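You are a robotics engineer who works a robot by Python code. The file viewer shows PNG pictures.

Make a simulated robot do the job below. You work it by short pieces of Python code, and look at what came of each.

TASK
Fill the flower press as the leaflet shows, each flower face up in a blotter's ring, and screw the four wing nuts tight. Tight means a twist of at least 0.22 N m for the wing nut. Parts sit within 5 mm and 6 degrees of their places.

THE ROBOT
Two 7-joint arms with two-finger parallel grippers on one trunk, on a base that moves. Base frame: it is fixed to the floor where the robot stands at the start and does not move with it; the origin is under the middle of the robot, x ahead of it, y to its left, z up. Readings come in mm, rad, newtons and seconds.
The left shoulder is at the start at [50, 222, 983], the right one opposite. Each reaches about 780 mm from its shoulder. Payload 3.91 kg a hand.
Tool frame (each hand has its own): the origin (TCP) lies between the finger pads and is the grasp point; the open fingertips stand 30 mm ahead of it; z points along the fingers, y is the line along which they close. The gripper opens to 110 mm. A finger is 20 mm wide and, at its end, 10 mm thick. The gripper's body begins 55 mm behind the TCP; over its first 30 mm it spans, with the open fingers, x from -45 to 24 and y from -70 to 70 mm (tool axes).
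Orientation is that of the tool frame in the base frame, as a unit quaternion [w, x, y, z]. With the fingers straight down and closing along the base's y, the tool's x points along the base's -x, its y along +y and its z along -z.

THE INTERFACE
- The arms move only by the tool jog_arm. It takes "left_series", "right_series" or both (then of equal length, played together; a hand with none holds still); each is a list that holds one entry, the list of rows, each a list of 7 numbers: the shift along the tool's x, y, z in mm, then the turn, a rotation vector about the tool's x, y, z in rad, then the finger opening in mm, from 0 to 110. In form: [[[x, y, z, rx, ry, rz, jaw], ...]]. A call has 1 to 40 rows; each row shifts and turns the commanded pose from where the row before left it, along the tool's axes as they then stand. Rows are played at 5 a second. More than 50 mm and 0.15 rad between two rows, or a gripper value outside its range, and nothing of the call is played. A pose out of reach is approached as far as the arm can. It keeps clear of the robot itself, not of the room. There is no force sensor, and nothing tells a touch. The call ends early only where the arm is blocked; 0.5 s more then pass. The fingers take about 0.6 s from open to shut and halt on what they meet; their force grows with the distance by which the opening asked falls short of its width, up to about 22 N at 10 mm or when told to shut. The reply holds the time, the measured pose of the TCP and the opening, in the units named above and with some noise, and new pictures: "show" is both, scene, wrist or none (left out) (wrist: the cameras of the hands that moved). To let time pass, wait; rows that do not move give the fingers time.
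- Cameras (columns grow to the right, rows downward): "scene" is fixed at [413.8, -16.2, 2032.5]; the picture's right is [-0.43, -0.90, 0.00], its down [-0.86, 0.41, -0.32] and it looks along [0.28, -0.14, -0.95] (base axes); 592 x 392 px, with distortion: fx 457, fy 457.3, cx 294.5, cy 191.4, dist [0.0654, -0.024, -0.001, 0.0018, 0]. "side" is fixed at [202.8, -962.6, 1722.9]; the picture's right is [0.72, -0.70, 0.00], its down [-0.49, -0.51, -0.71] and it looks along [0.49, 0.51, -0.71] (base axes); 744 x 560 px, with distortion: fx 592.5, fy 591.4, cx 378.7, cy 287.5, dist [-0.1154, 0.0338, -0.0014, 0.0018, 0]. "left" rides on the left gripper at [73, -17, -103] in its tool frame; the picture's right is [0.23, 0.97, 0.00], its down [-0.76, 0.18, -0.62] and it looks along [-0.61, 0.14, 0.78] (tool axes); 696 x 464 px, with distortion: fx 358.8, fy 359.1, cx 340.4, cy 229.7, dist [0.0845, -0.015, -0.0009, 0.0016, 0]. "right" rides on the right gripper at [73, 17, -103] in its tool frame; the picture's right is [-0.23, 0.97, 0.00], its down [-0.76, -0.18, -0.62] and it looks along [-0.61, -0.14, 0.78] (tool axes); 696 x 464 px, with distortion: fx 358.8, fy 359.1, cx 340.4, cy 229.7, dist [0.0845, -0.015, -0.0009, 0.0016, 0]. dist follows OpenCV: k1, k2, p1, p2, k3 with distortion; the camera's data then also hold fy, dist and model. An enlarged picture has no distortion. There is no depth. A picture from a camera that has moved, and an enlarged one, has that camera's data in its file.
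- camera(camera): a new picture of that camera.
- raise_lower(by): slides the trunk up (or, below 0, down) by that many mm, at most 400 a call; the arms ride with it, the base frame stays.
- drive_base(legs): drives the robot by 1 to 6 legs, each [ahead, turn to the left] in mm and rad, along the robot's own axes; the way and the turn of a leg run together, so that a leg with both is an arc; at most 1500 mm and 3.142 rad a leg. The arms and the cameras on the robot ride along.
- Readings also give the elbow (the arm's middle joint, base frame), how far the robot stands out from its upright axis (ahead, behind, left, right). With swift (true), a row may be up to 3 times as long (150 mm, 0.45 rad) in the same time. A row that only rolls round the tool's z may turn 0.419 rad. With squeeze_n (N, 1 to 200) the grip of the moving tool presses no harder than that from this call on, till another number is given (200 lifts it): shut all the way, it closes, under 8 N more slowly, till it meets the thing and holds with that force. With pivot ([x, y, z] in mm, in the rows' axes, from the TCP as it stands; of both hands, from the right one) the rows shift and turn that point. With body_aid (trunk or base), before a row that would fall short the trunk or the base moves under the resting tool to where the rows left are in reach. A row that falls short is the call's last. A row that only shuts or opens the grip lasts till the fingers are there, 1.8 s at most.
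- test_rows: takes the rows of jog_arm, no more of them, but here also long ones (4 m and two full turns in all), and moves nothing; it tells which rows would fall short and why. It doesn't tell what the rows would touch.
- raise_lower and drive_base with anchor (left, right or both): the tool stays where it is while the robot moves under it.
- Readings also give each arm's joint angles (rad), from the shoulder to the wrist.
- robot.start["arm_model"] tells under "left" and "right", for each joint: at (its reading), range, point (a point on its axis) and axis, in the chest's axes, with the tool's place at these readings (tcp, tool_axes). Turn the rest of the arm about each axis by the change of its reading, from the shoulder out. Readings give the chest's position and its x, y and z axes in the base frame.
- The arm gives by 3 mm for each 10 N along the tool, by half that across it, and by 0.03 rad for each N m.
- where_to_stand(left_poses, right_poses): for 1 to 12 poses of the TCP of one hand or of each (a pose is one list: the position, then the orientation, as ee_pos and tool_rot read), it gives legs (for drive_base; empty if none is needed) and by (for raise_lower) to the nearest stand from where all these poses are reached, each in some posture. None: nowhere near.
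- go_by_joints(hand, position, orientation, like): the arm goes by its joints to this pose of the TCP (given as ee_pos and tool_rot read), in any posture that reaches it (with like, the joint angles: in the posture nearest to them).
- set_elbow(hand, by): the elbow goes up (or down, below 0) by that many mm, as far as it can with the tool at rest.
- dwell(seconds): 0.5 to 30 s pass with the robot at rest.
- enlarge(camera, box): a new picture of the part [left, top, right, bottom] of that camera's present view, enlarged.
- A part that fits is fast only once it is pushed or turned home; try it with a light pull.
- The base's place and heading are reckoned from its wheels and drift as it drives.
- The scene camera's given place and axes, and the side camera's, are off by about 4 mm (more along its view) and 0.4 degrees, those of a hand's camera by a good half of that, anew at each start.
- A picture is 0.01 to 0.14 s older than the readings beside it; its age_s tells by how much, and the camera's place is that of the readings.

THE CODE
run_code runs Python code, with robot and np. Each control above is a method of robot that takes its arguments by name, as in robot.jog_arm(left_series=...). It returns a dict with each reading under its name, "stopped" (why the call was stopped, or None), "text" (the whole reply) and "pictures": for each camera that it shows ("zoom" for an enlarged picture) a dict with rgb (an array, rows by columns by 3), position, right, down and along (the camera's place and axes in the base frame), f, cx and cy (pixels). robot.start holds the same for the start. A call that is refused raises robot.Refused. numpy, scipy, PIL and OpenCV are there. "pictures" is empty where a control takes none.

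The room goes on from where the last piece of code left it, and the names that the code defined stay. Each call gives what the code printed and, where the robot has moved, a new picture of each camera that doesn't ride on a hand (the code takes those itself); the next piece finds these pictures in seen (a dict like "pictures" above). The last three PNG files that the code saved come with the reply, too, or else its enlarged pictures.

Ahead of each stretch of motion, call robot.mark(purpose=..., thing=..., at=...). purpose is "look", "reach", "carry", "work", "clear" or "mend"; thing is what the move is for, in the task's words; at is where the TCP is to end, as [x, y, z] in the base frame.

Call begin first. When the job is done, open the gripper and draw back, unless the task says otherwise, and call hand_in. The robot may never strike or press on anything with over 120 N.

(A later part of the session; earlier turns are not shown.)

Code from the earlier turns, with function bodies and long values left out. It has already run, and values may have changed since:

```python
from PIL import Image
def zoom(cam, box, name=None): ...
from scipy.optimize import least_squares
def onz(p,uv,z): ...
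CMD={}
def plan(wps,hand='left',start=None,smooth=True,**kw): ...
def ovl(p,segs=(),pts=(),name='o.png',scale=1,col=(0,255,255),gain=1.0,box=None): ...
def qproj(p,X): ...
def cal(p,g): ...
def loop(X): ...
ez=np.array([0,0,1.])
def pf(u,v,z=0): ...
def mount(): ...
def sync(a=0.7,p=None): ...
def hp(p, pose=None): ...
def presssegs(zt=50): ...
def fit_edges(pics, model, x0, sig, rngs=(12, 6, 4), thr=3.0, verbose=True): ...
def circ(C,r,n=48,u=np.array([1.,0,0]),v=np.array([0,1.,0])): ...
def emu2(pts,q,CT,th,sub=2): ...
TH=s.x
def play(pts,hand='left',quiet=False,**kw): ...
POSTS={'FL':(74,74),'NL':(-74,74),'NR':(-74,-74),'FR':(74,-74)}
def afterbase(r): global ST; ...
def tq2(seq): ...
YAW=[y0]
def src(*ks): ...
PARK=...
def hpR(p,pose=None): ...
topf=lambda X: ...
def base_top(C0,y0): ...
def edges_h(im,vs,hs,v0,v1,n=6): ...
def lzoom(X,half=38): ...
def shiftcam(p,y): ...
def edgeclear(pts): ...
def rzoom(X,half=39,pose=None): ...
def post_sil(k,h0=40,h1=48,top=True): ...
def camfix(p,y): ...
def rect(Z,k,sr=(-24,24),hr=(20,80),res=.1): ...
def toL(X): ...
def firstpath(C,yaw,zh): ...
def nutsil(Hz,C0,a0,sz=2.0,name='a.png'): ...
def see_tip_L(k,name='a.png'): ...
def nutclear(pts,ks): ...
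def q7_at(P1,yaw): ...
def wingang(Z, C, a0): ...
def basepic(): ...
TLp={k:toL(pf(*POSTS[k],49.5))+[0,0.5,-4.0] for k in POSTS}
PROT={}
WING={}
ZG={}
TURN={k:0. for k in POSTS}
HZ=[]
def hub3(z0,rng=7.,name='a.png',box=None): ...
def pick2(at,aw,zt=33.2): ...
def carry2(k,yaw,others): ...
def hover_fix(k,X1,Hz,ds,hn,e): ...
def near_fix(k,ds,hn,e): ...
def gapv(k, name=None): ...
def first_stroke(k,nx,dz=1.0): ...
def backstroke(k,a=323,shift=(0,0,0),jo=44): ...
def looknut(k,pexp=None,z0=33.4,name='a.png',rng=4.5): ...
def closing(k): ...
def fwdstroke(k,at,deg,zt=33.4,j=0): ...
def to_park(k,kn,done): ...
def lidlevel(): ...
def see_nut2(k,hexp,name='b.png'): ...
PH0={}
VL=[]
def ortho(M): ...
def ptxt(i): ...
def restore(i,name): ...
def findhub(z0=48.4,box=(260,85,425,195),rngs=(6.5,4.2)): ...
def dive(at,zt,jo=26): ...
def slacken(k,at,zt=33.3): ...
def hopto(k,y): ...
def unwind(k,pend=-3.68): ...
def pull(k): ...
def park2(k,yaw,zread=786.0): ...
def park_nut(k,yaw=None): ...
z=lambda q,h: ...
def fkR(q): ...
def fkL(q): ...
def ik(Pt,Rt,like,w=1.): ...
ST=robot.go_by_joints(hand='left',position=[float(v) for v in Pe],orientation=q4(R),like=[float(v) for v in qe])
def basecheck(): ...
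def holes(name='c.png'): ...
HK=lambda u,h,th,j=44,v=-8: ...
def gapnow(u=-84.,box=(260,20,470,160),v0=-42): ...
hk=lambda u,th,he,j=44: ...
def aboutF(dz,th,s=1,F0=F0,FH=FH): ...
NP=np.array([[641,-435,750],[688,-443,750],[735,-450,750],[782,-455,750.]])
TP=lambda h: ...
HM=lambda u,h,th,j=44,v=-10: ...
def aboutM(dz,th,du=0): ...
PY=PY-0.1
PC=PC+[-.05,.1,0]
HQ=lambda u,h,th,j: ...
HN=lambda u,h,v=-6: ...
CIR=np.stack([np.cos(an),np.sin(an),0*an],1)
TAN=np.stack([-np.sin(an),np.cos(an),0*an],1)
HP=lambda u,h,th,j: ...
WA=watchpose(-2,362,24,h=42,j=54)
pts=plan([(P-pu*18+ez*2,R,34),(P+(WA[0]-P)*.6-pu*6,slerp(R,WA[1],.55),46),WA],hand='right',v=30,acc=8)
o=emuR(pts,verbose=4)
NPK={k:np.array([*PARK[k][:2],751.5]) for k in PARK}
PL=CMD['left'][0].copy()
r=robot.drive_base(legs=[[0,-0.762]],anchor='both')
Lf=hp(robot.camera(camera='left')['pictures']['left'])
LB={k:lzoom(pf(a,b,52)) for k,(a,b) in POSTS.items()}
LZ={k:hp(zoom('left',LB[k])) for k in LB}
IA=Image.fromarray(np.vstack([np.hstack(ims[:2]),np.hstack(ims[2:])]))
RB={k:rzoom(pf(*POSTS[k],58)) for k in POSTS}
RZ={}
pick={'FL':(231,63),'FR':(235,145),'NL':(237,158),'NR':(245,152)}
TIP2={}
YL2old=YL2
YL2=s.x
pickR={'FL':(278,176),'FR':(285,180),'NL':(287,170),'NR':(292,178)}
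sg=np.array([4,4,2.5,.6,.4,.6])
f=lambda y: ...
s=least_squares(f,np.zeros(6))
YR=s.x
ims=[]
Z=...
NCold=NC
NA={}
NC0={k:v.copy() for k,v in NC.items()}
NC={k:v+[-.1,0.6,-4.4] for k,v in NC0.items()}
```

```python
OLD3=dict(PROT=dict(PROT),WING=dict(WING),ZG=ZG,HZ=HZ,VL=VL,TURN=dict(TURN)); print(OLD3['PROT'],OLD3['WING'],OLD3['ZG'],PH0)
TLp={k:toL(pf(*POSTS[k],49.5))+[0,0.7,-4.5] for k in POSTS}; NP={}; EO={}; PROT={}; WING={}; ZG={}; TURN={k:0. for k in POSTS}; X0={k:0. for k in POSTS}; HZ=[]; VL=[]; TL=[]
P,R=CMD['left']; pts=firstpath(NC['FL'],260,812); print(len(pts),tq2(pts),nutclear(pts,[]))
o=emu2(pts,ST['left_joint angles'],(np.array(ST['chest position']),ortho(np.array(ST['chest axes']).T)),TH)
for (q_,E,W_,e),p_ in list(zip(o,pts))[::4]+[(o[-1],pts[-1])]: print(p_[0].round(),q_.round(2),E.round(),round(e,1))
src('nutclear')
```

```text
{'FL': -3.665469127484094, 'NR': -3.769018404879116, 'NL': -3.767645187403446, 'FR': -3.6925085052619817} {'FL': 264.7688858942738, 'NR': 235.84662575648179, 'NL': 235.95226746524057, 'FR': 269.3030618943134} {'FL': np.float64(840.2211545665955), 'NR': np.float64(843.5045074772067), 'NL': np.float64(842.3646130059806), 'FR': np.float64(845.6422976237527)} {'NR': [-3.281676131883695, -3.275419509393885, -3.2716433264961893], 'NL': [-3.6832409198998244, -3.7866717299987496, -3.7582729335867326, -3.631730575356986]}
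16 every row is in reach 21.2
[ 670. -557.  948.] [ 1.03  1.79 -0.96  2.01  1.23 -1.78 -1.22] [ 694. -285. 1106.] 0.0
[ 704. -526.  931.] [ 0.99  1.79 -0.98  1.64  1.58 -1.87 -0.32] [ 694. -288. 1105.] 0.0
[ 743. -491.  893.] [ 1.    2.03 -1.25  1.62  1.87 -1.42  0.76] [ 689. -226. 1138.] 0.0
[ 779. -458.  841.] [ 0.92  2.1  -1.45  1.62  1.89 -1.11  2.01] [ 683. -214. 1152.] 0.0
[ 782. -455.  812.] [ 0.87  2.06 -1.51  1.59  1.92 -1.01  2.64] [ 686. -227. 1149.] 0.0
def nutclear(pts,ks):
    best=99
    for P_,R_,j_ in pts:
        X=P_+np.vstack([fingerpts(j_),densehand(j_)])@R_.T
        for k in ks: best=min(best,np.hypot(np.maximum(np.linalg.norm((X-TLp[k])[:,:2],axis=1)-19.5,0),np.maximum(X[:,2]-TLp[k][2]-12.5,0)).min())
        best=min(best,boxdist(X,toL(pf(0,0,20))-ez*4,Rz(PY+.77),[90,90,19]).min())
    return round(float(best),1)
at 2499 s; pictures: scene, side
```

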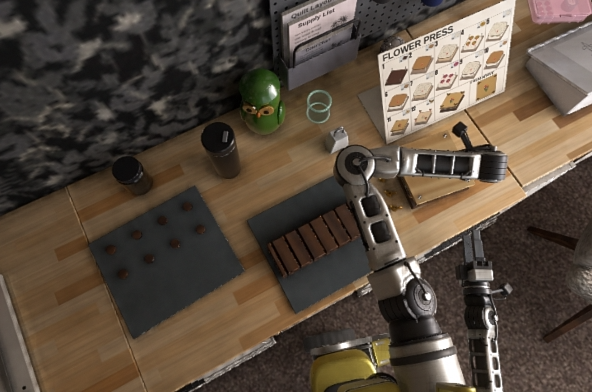

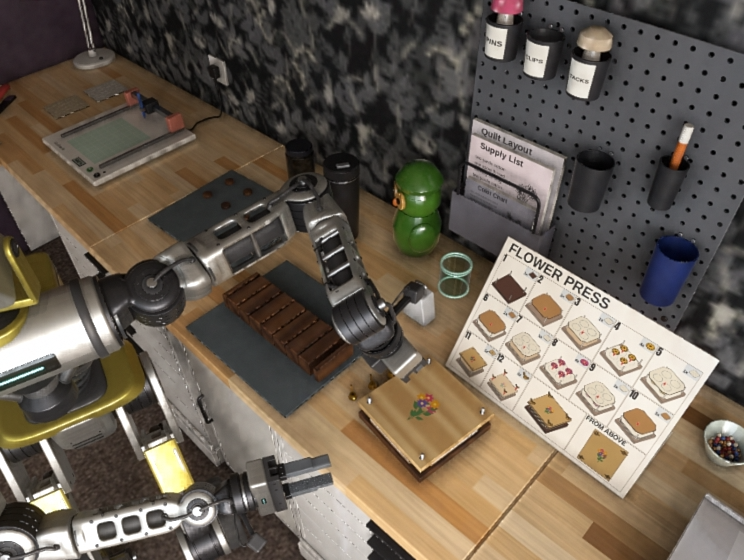

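```python
robot.mark(purpose='mend',thing='wing nut',at=[float(v) for v in NC['FL']+[0,0,33]])
play(pts,swift=True,squeeze_n=200); YAW[0]=260.; sync(0.7)
at,Z,q1,e1=hub3(CMD['left'][0][2]-NC['FL'][2]); P,R=CMD['left']; aw=wingang(Z,P+R@at,260.); print(aw,ST['left_elbow'])
```

```text
t=2502.3 P [ 781.7 -455.   813.5] dP [-0.77  0.25  1.5 ] dR [-0.06  0.25  0.34] jaw 16.4 q [ 0.95  2.06 -1.54  1.59  1.88 -1.05  2.66] elb [ 689. -221. 1142.] chest z 1069.1
sync [-0.48 -0.04  1.21] [-0.04  0.24  0.26]
hub in tool [-0.22 -0.88 66.06] q 1.51 1.0 rim 6.18 0.015 at [ 782.8 -455.2  746.8]
262.4660258490323 [689.2, -220.6, 1142.0]
at 2502 s; pictures: scene, side, a.png
```

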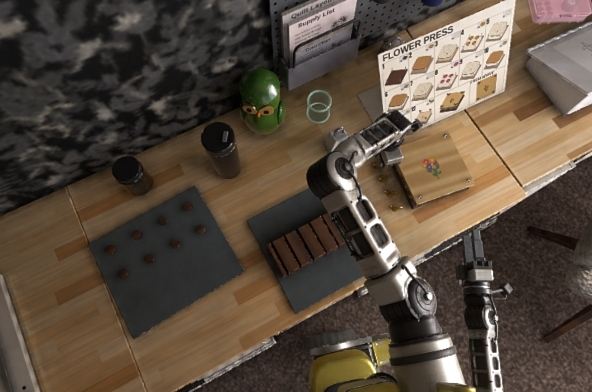

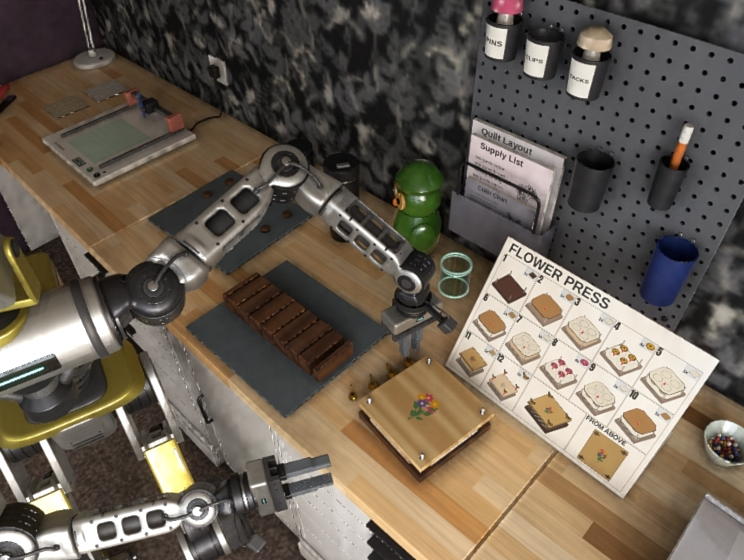

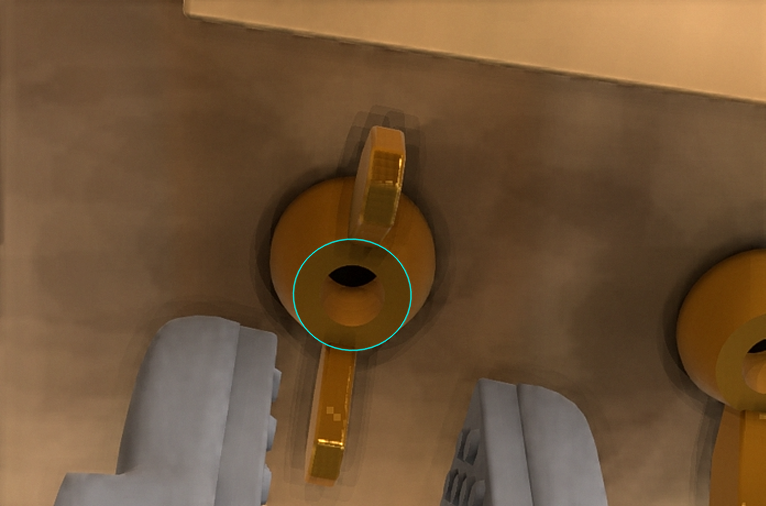

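```python
at=at*[1,1,1]; t_,_=mount(); at=t_+(at-t_)*(65.3-t_[2])/(at[2]-t_[2])
NT=pick2(at,aw); print(CMD['left'][0])
k='FL'; TLp[k]=TLp[k]+[0,0,1.0]; carry2(k,262.,[])
SP0={q:0. for q in POSTS}
X1,Hz=see_tip_L(k); ds,hn,e=see_nut2(k,71.5)
```

```text
hub in tool [-1.21  0.47 32.68] q 1.56 1.0 rim 6.27 0.011 at [ 782.5 -454.3  748.1]
opening 2.7 nut in tool about [ 0.  -0.1 33.2]
[ 782.36 -454.29  781.26]
7 every row is in reach clear of other nuts 99 of the lid 19.6
t=2506.5 P [ 781.  -507.   871.6] dP [ 0.    1.67 -0.86] dR [-0.1  -0.24 -0.03] jaw 2.7 q [ 0.9   1.98 -1.26  1.49  1.85 -1.28  2.74] elb [ 690. -246. 1135.] chest z 1069.1
sync [ 0.1   0.97 -0.97] [-0.13 -0.21 -0.01]
tip [ 779.91 -509.97  805.86] in tool [ 1.87  1.01 66.12]
FL post [0.16 0.18 0.04] off post sideways 1.41 base above tip 20.42
at 2507 s; pictures: scene, side, c.png, a.png, b.png
```

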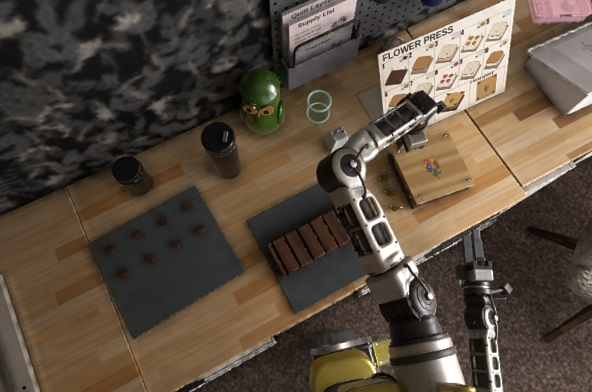

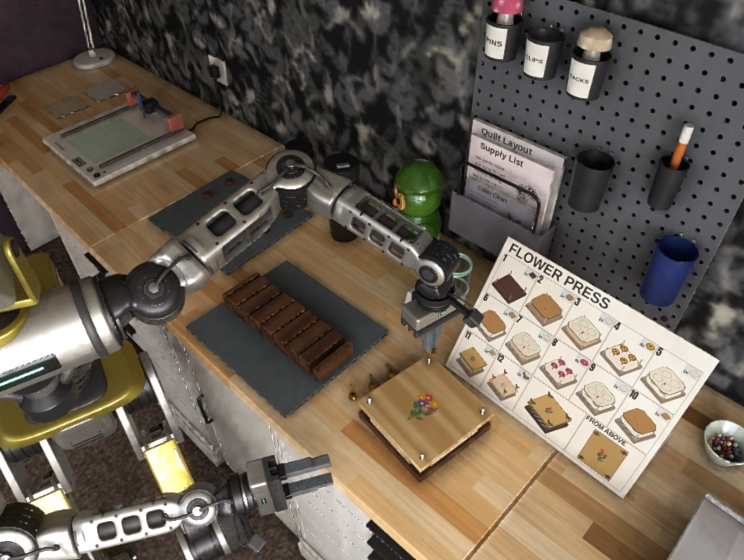

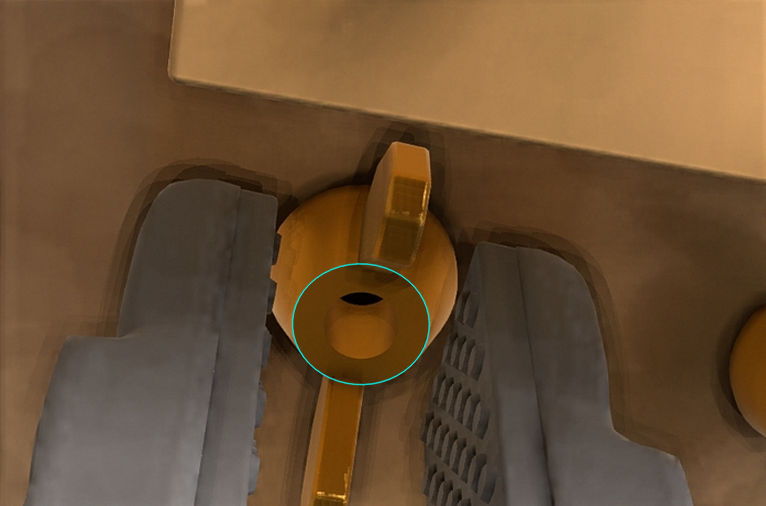

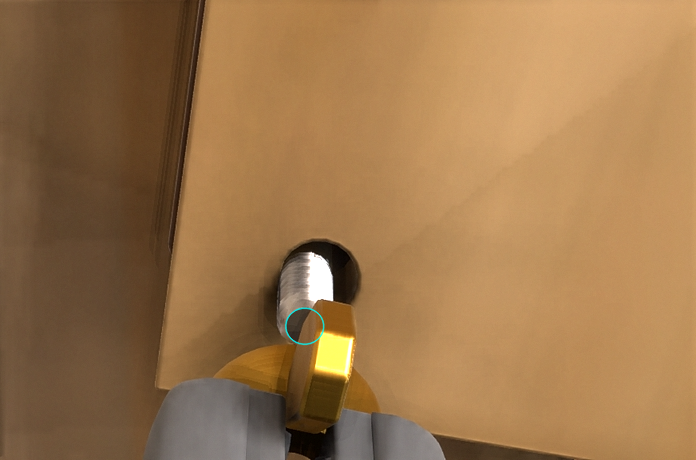

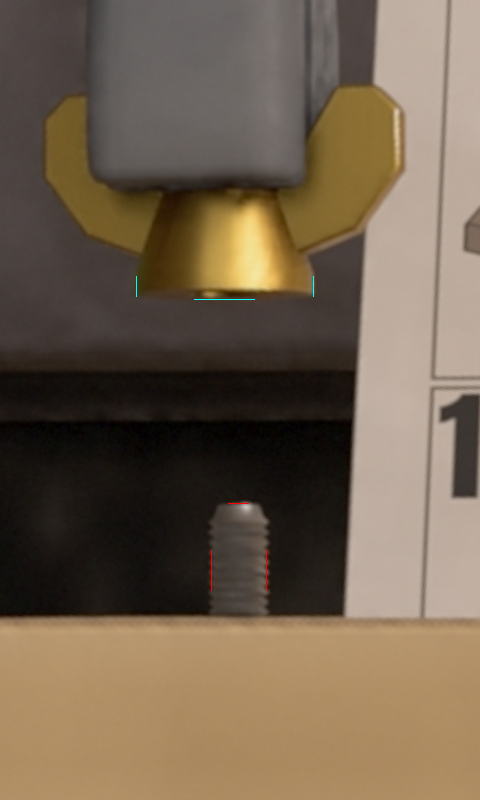

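```python
ovl(Hz,loop(X1+CIR*2),name='c.png',gain=1.3,box=(240,260,380,380),scale=5)
d,NTx=hover_fix(k,X1,Hz,ds,hn,e)
```

```text
tip in tool [ 2.76  0.81 64.02] move [-1.14 -1.57  0.  ] nut x in tool 1.04 edge offset [ 1.35 -0.14  0.  ]
at 2507 s; pictures: c.png
```

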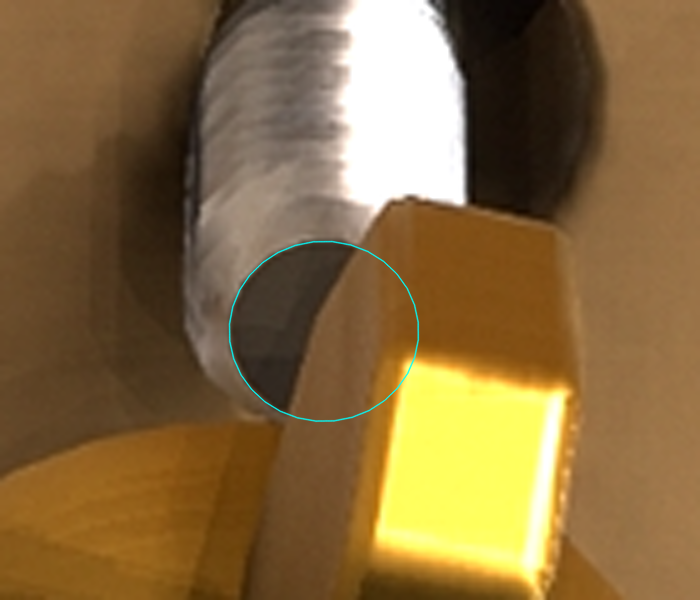

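```python
P,R=CMD['left']; gap=hn-49.5
play(plan([(P+d*.9-ez*gap*.45,R,0),(P+d-ez*(gap-2.4),R,0)],v=9,acc=4))
ds,hn,e=see_nut2(k,51.9); d,NTx=near_fix(k,ds,hn,e)
```

```text
t=2507.7 P [ 778.9 -510.7  855.3] dP [-1.01 -0.95  1.35] dR [-0.03 -0.13 -0.02] jaw 2.7 q [ 0.89  1.96 -1.3   1.49  1.85 -1.24  2.75] elb [ 691. -248. 1133.] chest z 1069.1
FL post [0.33 0.3  0.04] off post sideways -1.73 base above tip 3.28
tip in tool [-1.46 -0.29 46.88] move [0.44 1.8  0.  ] nut x in tool 0.39
at 2508 s; pictures: scene, side, b.png, a.png
```

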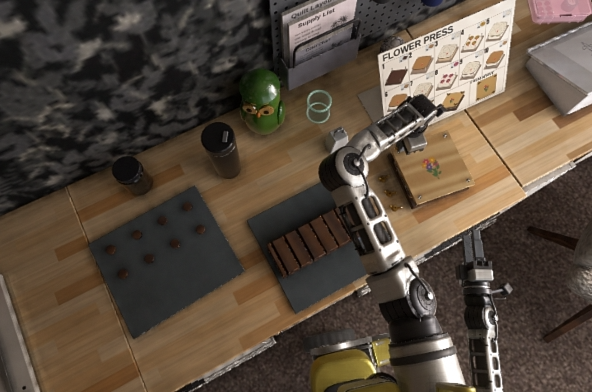

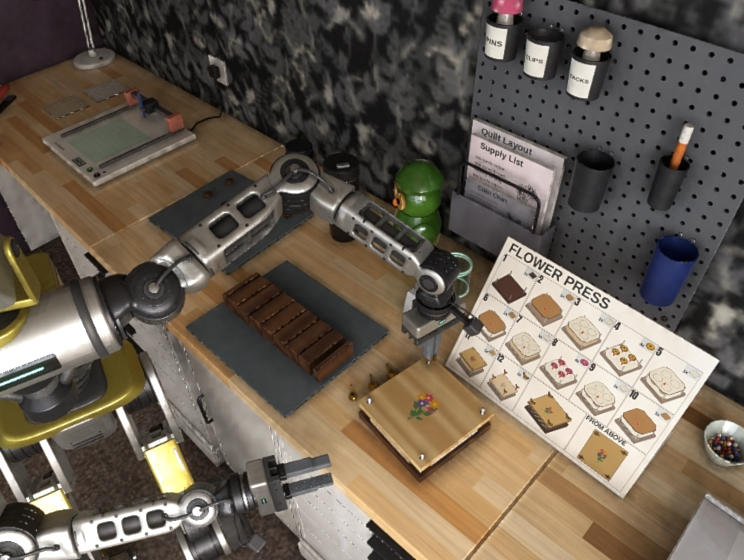

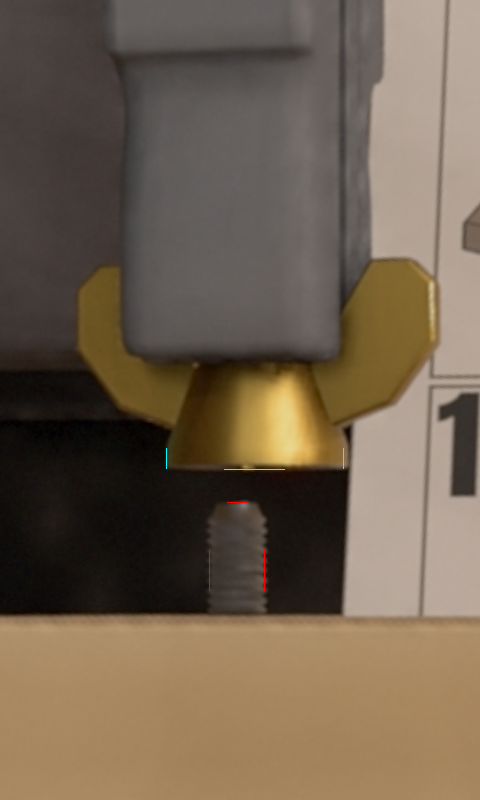

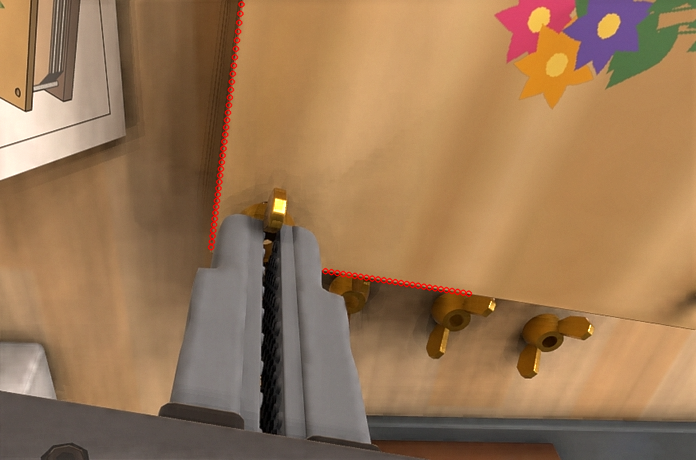

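```python
def centre_on(k,d,hn,depth=7.6,tol=.8):
    # ease down to 1.3 mm over the tip while centring, look, then slide on
    for it in range(2):
        if np.linalg.norm(d)<tol: break
        P,R=CMD['left']; dz=max(0,hn-49.5-1.6); play([(P+d*.6-ez*dz*.5,R,0),(P+d*.85-ez*dz,R,0)],quiet=True)
        ds,hn,e=see_nut2(k,hn-dz); d,NTx=near_fix(k,ds,hn,e)
    assert np.linalg.norm(d)<1.3
    P,R=CMD['left']; gap=hn-49.5; D=d*.7
    play([(P+D-ez*max(0,gap-.8),R,0)]+[(P+D-ez*(gap+z_),R,0) for z_ in(1,3.2,5.4,6.9,depth)])
    g=gapv(k,'c.png'); assert any(41.0<a<43.8 and b>8 for a,b in g)
BP0=basepic()
centre_on(k,d,hn); basecheck()
```

```text
FL post [0.28 0.18 0.05] off post sideways -0.79 base above tip 1.81
tip in tool [ 0.23  0.14 45.41] move [-0.13  0.78  0.  ] nut x in tool 0.98
t=2509.6 P [ 779.9 -507.7  842.6] dP [-0.3  -0.03 -0.26] dR [-0.18  0.04 -0.02] jaw 2.7 q [ 0.89  1.96 -1.33  1.49  1.86 -1.2   2.74] elb [ 692. -251. 1132.] chest z 1069.1
FL edges [(42.7, 22), (38.42, 32), (37.57, 15), (36.8, 5)]
base shift px (np.int64(1), np.int64(-4), 0.94)
at 2510 s; pictures: scene, side, b.png, a.png, c.png
```

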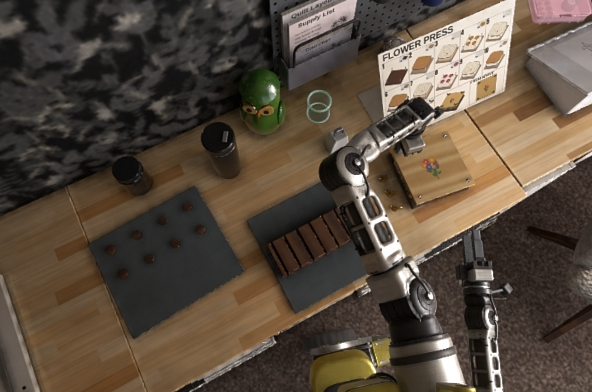

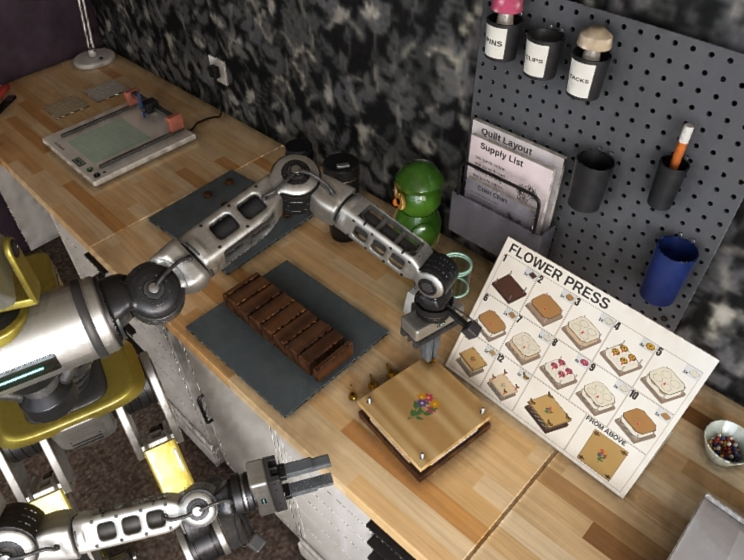

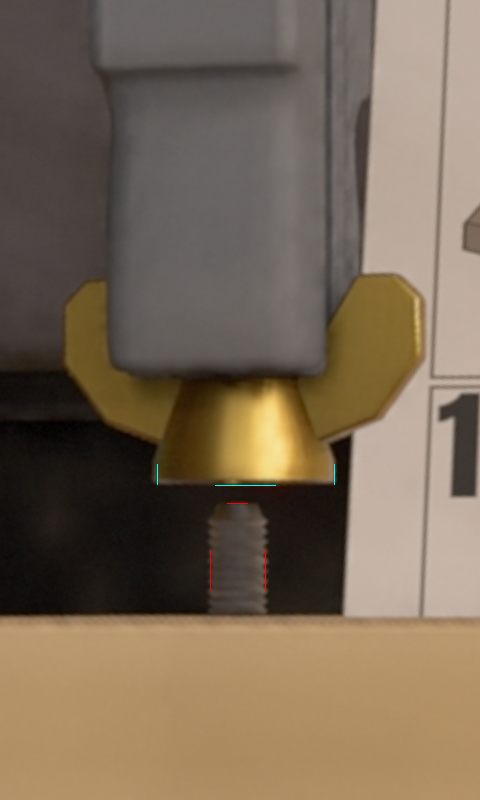

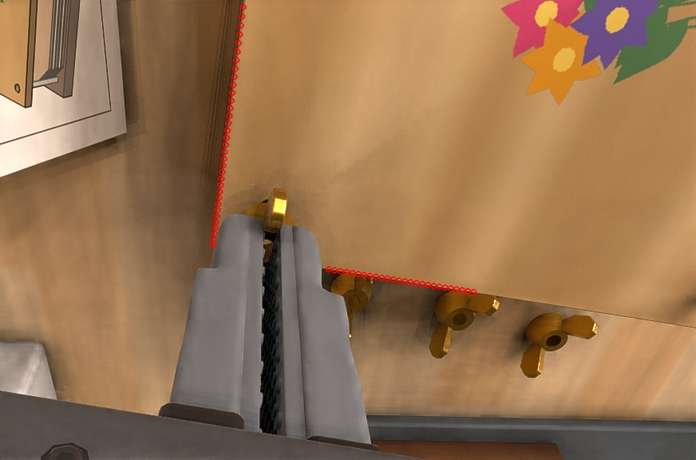

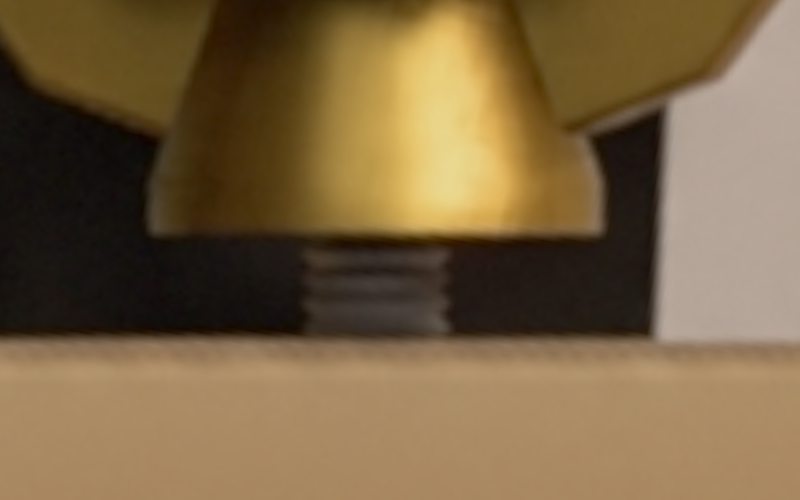

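```python
first_stroke(k,0.5); gapv(k,'b.png'); basecheck()
PROT[k]=-2.85; P,R=CMD['left']
backstroke(k,shift=(NP[k]-P)*[1,1,0]+ez*.6); at,m=looknut(k); gapv(k); print('phase',(WING[k]+360*m['h'])%180); basecheck()
```

```text
t=2513.2 P [ 779.3 -508.8  843.2] dP [-0.57 -0.98  1.34] dR [ 0.06  0.11 -0.41] jaw 2.7 q [ 1.18  1.93 -1.48  1.48  1.74 -1.31 -2.8 ] elb [ 695. -246. 1105.] chest z 1070.9
turned 318.56453409273774
FL edges [(41.38, 27), (37.98, 37), (36.96, 21), (36.19, 7)]
base shift px (np.int64(1), np.int64(-4), 0.95)
2517.2 FL hub [ 0.5  0.5 33. ] 1.6 tip out -2.257 0.001 [6.27, 2.03] [0.011, 0.016] wings -57.1 exp -56.6 q7 2.819
FL edges [(41.74, 24), (38.34, 36), (37.43, 18), (36.64, 6)]
phase 30.404136276506165
base shift px (np.int64(1), np.int64(-4), 0.94)
at 2517 s; pictures: scene, side, b.png, a.png
```

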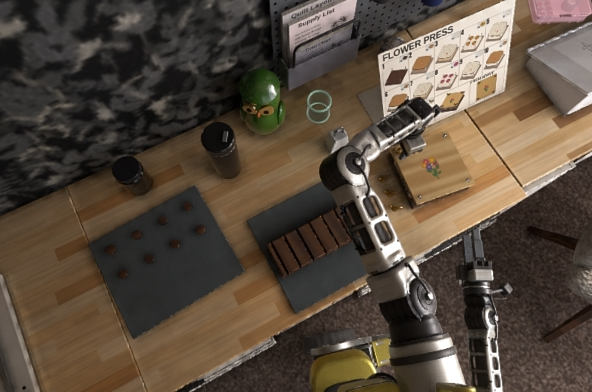

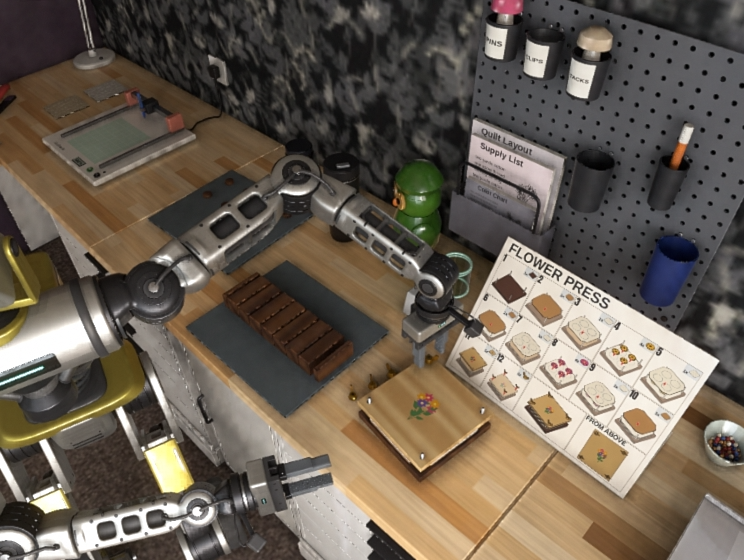

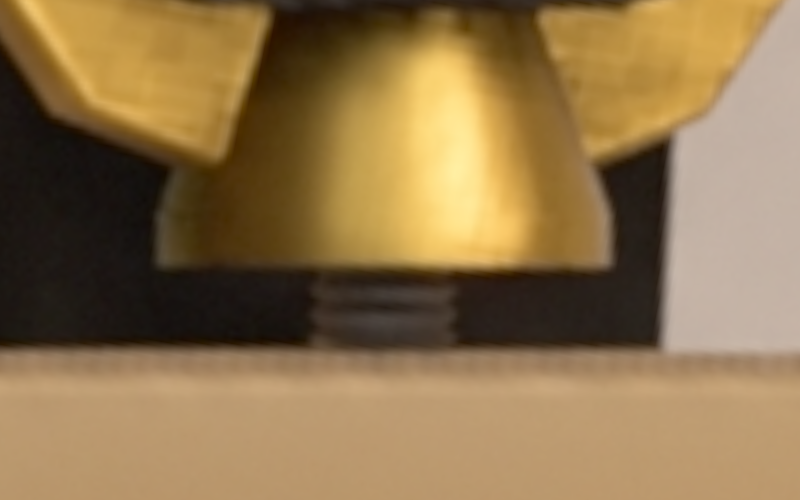

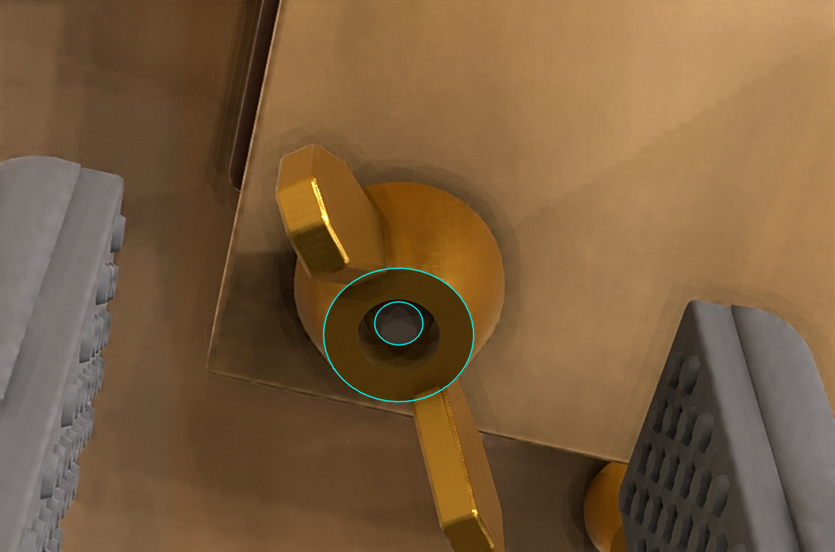

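```python
for e_ in OLD3['HZ']:
    if isinstance(e_[7],dict) and e_[0]<1990: print(e_[0],e_[1],'z0',e_[5],'wings',round(e_[6],1),'h',e_[7]['h'],'phase',round((e_[6]+360*e_[7]['h'])%180))
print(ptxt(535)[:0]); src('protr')
```

```text
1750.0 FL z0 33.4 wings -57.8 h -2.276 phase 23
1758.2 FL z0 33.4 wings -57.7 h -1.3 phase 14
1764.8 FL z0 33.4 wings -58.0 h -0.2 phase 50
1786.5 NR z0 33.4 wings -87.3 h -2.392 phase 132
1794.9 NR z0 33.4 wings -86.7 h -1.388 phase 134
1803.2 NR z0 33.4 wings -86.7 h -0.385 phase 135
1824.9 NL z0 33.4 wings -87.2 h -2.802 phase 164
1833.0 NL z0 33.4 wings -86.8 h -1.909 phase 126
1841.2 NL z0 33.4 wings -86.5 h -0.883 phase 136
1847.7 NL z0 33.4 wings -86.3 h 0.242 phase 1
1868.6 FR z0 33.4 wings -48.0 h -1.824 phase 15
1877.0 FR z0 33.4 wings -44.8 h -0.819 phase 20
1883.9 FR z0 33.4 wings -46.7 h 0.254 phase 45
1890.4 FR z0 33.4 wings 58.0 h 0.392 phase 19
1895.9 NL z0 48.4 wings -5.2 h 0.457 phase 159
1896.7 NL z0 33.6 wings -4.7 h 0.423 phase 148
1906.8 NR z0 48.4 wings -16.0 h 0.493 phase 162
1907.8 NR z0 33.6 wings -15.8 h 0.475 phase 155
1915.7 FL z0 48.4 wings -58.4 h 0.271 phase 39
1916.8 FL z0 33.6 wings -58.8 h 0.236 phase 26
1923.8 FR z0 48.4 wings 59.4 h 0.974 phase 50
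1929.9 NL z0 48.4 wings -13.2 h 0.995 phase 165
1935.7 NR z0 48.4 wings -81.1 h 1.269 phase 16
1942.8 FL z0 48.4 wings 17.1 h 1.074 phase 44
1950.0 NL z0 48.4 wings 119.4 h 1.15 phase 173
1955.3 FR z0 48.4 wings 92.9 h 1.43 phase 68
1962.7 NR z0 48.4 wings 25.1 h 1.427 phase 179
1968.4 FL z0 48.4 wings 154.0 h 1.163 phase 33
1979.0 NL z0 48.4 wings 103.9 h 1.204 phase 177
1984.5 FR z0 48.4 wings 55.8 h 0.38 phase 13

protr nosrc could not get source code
at 2517 s; pictures: none, as the robot has not moved
```

```python
PHI={'FL':14.,'FR':21.,'NL':137.,'NR':135.}
def pphase(k,guess):
    p=(PHI[k]-WING[k])/360; return p+round((guess-p)*2)/2
def rundown2(k,at,target):
    while True:
        need=(target-PROT[k])*360-closing(k); full=float(min(323,np.degrees(ST['left_joint angles'][6]+2.84)))
        if need<=full+12:
            fwdstroke(k,at,float(min(need,full))); assert ST['left_opening']<4.5; return
        fwdstroke(k,at,full); assert ST['left_opening']<4.5
        rest=(target-PROT[k])*360; a=323 if rest>190 else 144
        backstroke(k,a,shift=ez*0.5); at,m=looknut(k,PROT[k]); assert abs(m['h']-PROT[k])<.25; PROT[k]=pphase(k,PROT[k]); print('   by phase',round(PROT[k],3)); gapv(k)
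PROT[k]=pphase(k,m['h']); print(PROT)
robot.mark(purpose='mend',thing='wing nut',at=[float(v) for v in CMD['left'][0]-ez*2.7])
rundown2(k,at,0.40); gapv(k,'b.png'); basecheck(); print(PROT,WING,YAW); print(lidlevel())
```

```text
{'FL': -2.3025670452125175}
   2521.6 FL turned 36 + 323 tip out -1.3 opening 2.6 dP [-0.3 -1.1 -0.8] q7 -2.801
2525.6 FL hub [ 0.3 -0.9 31.7] 1.79 tip out -1.312 0.013 [6.33, 2.06] [0.014, 0.011] wings -56.5 exp -56.6 q7 2.82
   by phase -1.304
FL edges [(41.96, 3), (40.98, 23), (39.42, 39), (38.15, 6)]
   2530.0 FL turned 37 + 323 tip out -0.3 opening 2.7 dP [-0.4 -1.1 -1. ] q7 -2.806
2534.0 FL hub [ 0.1 -0.5 32.8] 1.95 tip out -0.299 0.013 [6.28, 2.07] [0.011, 0.007] wings -56.7 exp -56.6 q7 2.82
   by phase -0.304
FL edges [(39.92, 23), (39.35, 38), (38.73, 15), (38.01, 5)]
   2537.0 FL turned 37 + 216 tip out 0.4 opening 2.6 dP [-0.5 -1.6 -2. ] q7 -0.948
FL edges [(43.54, 4), (42.93, 6), (39.09, 16), (38.52, 16)]
base shift px (np.int64(-5), np.int64(-10), 0.94)
{'FL': 0.39999999999999997} {'FL': 50.00000000000003} [50.00000000000003]
{'NL': (26.5, [1.22, -0.02]), 'NR': (26.35, [1.41, -0.11])}
at 2537 s; pictures: scene, side, a.png, b.png
```

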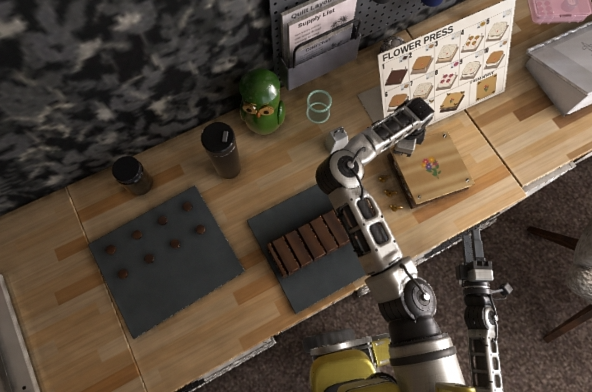

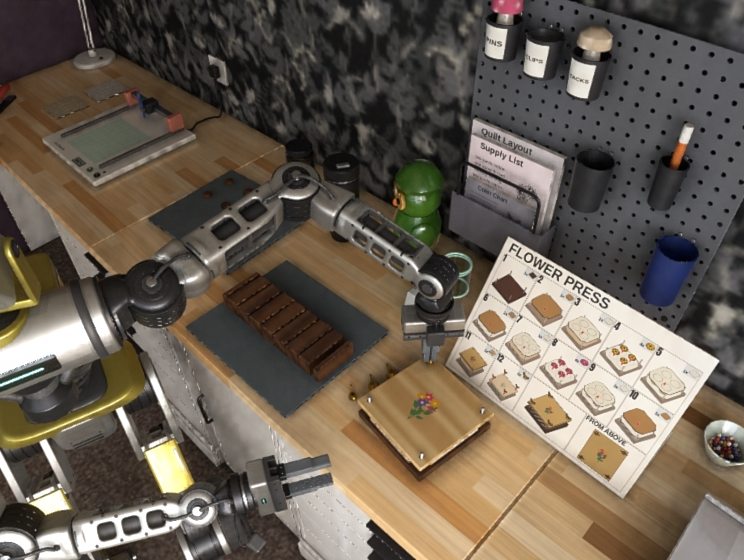

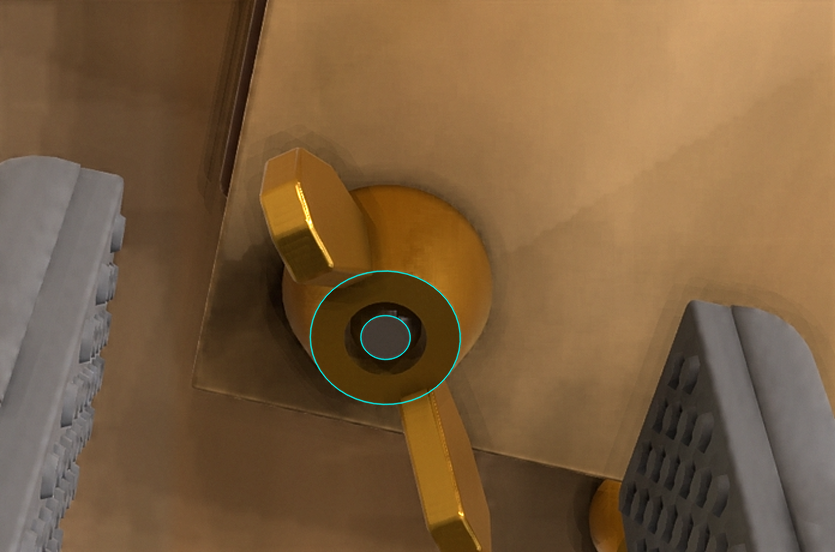

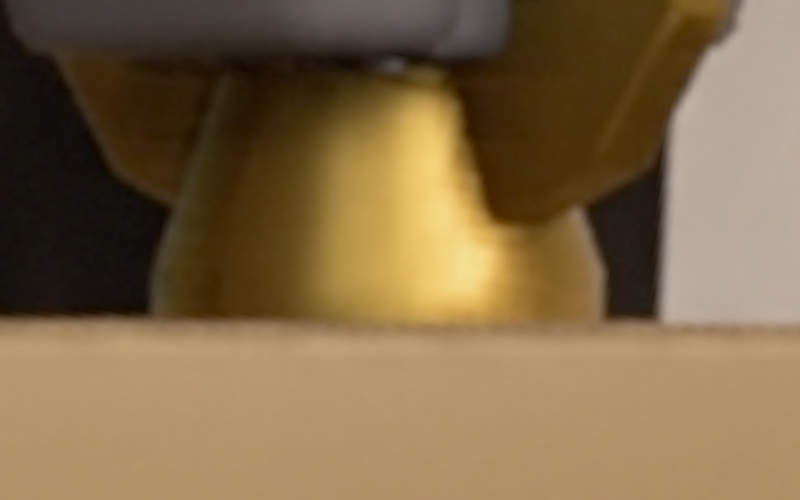

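```python
ZG[k]=CMD['left'][0][2]-1.0
NC={kk:v+[0,.7,-.6] for kk,v in NC.items()}
S=cal(zoom('side',[345,350,505,490]),'side'); xb=fit_edges([S],base_top(PC,PY),[0,0,0,0],(3,3,.01,1.5),rngs=(6,4,3))
at,aw=to_park(k,'FR',['FL'])
NT=pick2(at,aw); print(CMD['left'][0])
k='FR'; sh=lambda kk:np.array([xb[0],xb[1],0])+np.cross(ez*np.radians(xb[3]),pf(*POSTS[kk],0)-PC)
TLp[k]=toL(pf(*POSTS[k],49.5))+sh(k)+[-.5,.3,-2.5]
q=q7_at(TLp[k]+ez*40,255); yaw=float(255+np.degrees(2.72-q[6])); print(q.round(2),yaw)
carry2(k,yaw,['FL']); SP0={q_:1.1 for q_ in POSTS}
X1,Hz=see_tip_L(k); ds,hn,e=see_nut2(k,71.5)
```

```text
fit [ 0.99  1.09  0.   -0.2 ] n [60] med 0.03
15 every row is in reach 10.9
t=2540.6 P [ 738.4 -450.5  808.7] dP [ 0.75 -1.24 -3.3 ] dR [-0.1  -0.24  0.1 ] jaw 16.0 q [ 0.85  2.11 -1.5   1.79  1.83 -0.96  2.82] elb [ 681. -219. 1158.] chest z 1070.5
sync [ 1.5  -1.03 -2.89] [-0.06 -0.23  0.14]
hub in tool [ 0.01  1.99 62.34] q 1.63 1.0 rim 6.25 0.02 at [ 736.7 -449.6  747.9]
wings 262.9
hub in tool [-0.37 -1.4  33.56] q 1.76 1.0 rim 6.23 0.01 at [ 738.1 -449.4  747.6]
opening 2.5 nut in tool about [ 0.  -0.1 33.2]
[ 737.97 -449.38  780.76]
[ 0.86  1.34 -0.7   0.88  1.35 -1.61  2.57] 263.3380733302613
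11 every row is in reach clear of other nuts 18.2 of the lid 18.7
t=2545.4 P [ 766.7 -655.7  873.9] dP [-1.34 -0.08  0.44] dR [ 0.08 -0.09 -0.31] jaw 2.5 q [ 0.93  1.36 -0.72  0.91  1.33 -1.67  2.73] elb [ 665. -387. 1040.] chest z 1071.9
sync [-1.81 -0.33  0.  ] [ 0.07 -0.06 -0.37]
tip [ 768.67 -655.77  806.86] in tool [-0.16 -1.5  66.6 ]
FR post [ 1.44  0.27 -0.03] off post sideways -0.56 base above tip 22.91
at 2545 s; pictures: scene, side, c.png, a.png, b.png
```

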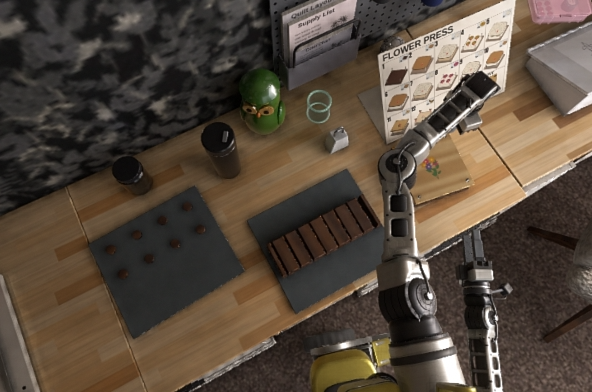

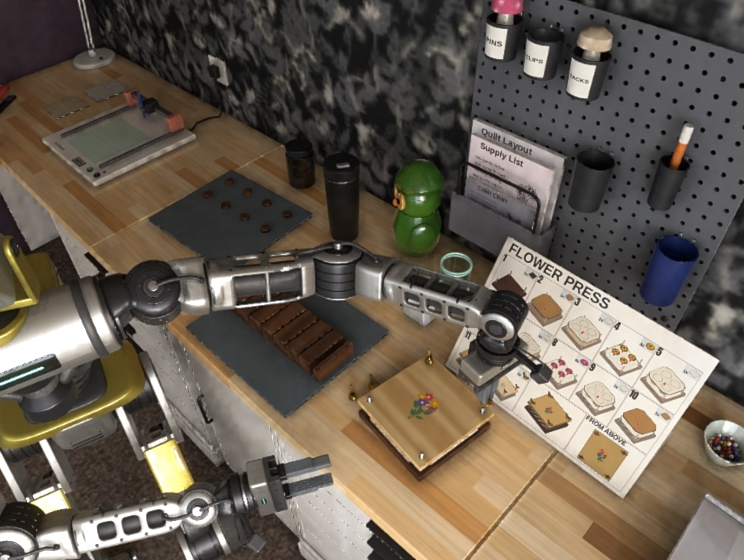

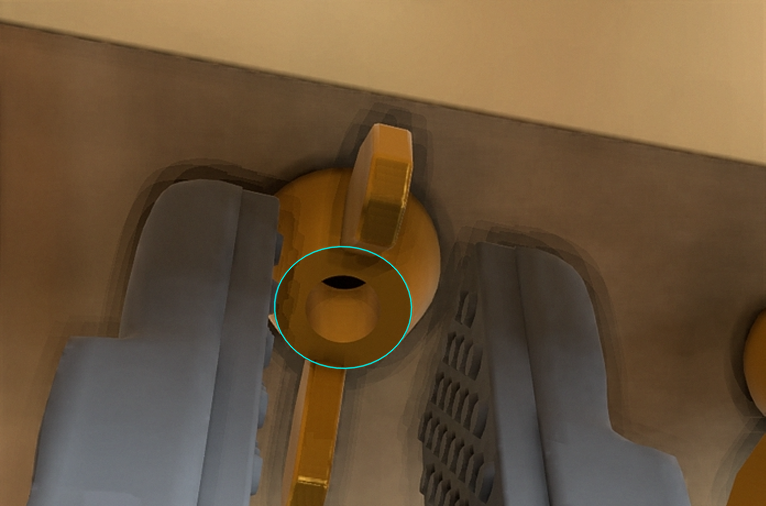

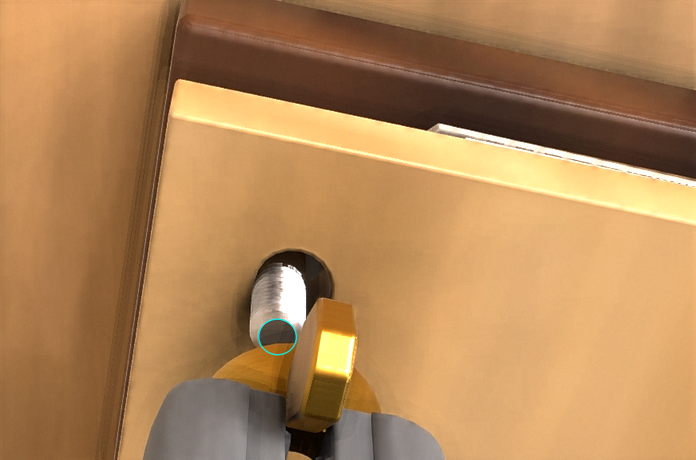

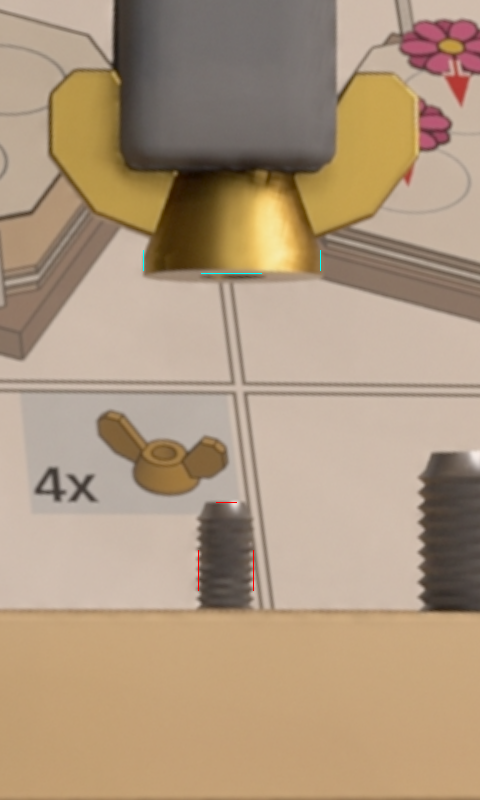

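```python
print(k,ds,hn)
d,NTx=hover_fix(k,X1,Hz,ds,hn,e); assert np.linalg.norm(d)<4
P,R=CMD['left']; gap=hn-49.5
robot.mark(purpose='mend',thing='wing nut',at=[float(v) for v in P+d-ez*(gap+8)])
play(plan([(P+d*.9-ez*gap*.45,R,0),(P+d-ez*(gap-2.4),R,0)],v=9,acc=4))
ds,hn,e=see_nut2(k,51.9); d,NTx=near_fix(k,ds,hn,e)
```

```text
FR -0.5630461056928285 72.40543544435839
tip in tool [-0.12 -1.51 66.51] move [1.45 0.28 0.  ] nut x in tool 0.33 edge offset [ 1.05 -0.3   0.  ]
t=2546.7 P [ 767.8 -655.5  850.6] dP [-0.78  0.01 -2.35] dR [ 0.12 -0.14 -0.13] jaw 2.5 q [ 0.87  1.36 -0.72  0.9   1.36 -1.61  2.72] elb [ 666. -388. 1035.] chest z 1071.9
FR post [ 1.17  0.11 -0.05] off post sideways 0.28 base above tip 1.69
tip in tool [ 0.53  0.04 45.29] move [-0.17 -0.25  0.  ] nut x in tool 0.26
at 2547 s; pictures: scene, side, b.png, a.png
```

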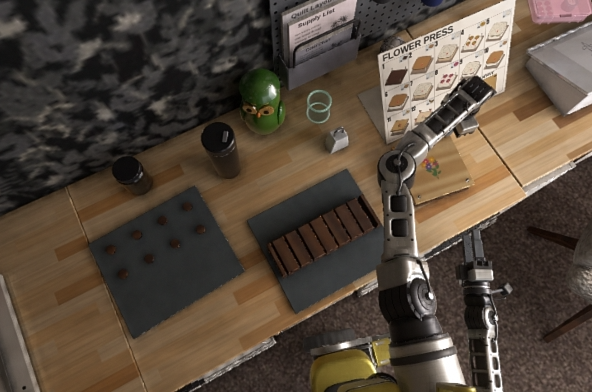

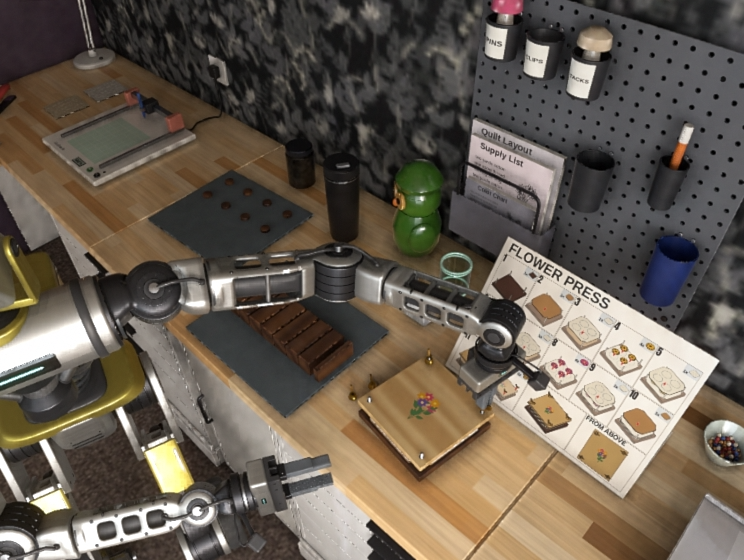

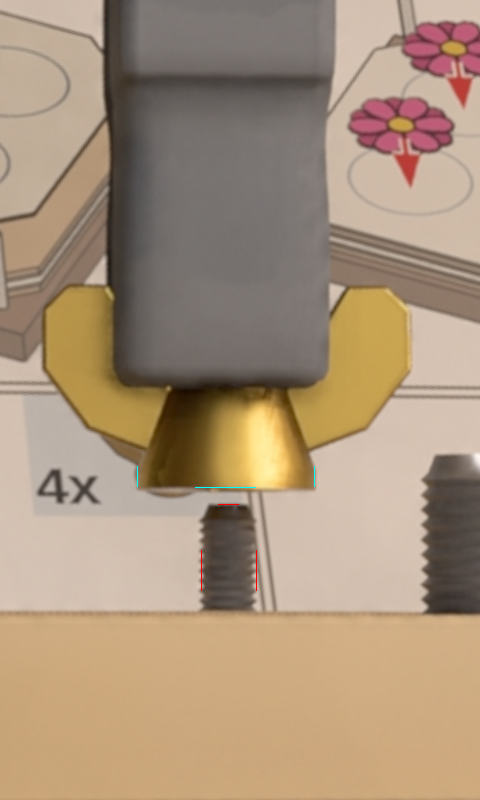

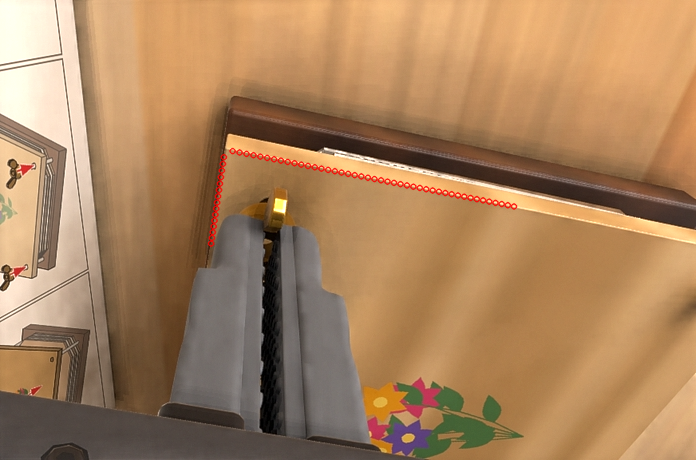

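```python
BP0=basepic(); centre_on(k,d,hn); basecheck()
first_stroke(k,0.25); gapv(k,'b.png'); basecheck()
PROT[k]=-2.5; P,R=CMD['left']
backstroke(k,shift=(NP[k]-P)*[1,1,0]+ez*.6); at,m=looknut(k); gapv(k); print('phase',(WING[k]+360*m['h'])%180, pphase(k,m['h'])); basecheck()
```

```text
t=2548.1 P [ 767.7 -655.8  843.3] dP [-0.76 -0.11 -0.36] dR [ 0.04 -0.05 -0.13] jaw 2.5 q [ 0.85  1.35 -0.73  0.89  1.37 -1.59  2.72] elb [ 667. -388. 1030.] chest z 1071.9
FR edges [(42.79, 6), (42.04, 57), (38.66, 48), (38.12, 24)]
base shift px (np.int64(5), np.int64(0), 0.95)
t=2551.7 P [ 766.4 -656.3  842. ] dP [-1.9  -0.5  -0.66] dR [ 0.12  0.08 -0.04] jaw 2.5 q [ 0.96  1.37 -0.89  0.89  1.43 -1.57 -2.81] elb [ 665. -388. 1039.] chest z 1069.5
turned 317.47591428198916
FR edges [(46.01, 5), (41.18, 66), (38.65, 48), (38.13, 25)]
base shift px (np.int64(4), np.int64(0), 0.95)
2555.8 FR hub [ 0.3 -0.1 31.9] 1.75 tip out -1.821 -0.013 [6.32, 2.06] [0.011, 0.011] wings -54.7 exp -54.1 q7 2.824
FR edges [(46.33, 7), (41.49, 61), (38.96, 43), (38.47, 25)]
phase 9.718166514371887 -1.789661573651033
base shift px (np.int64(4), np.int64(0), 0.95)
at 2556 s; pictures: scene, side, c.png, b.png, a.png
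```

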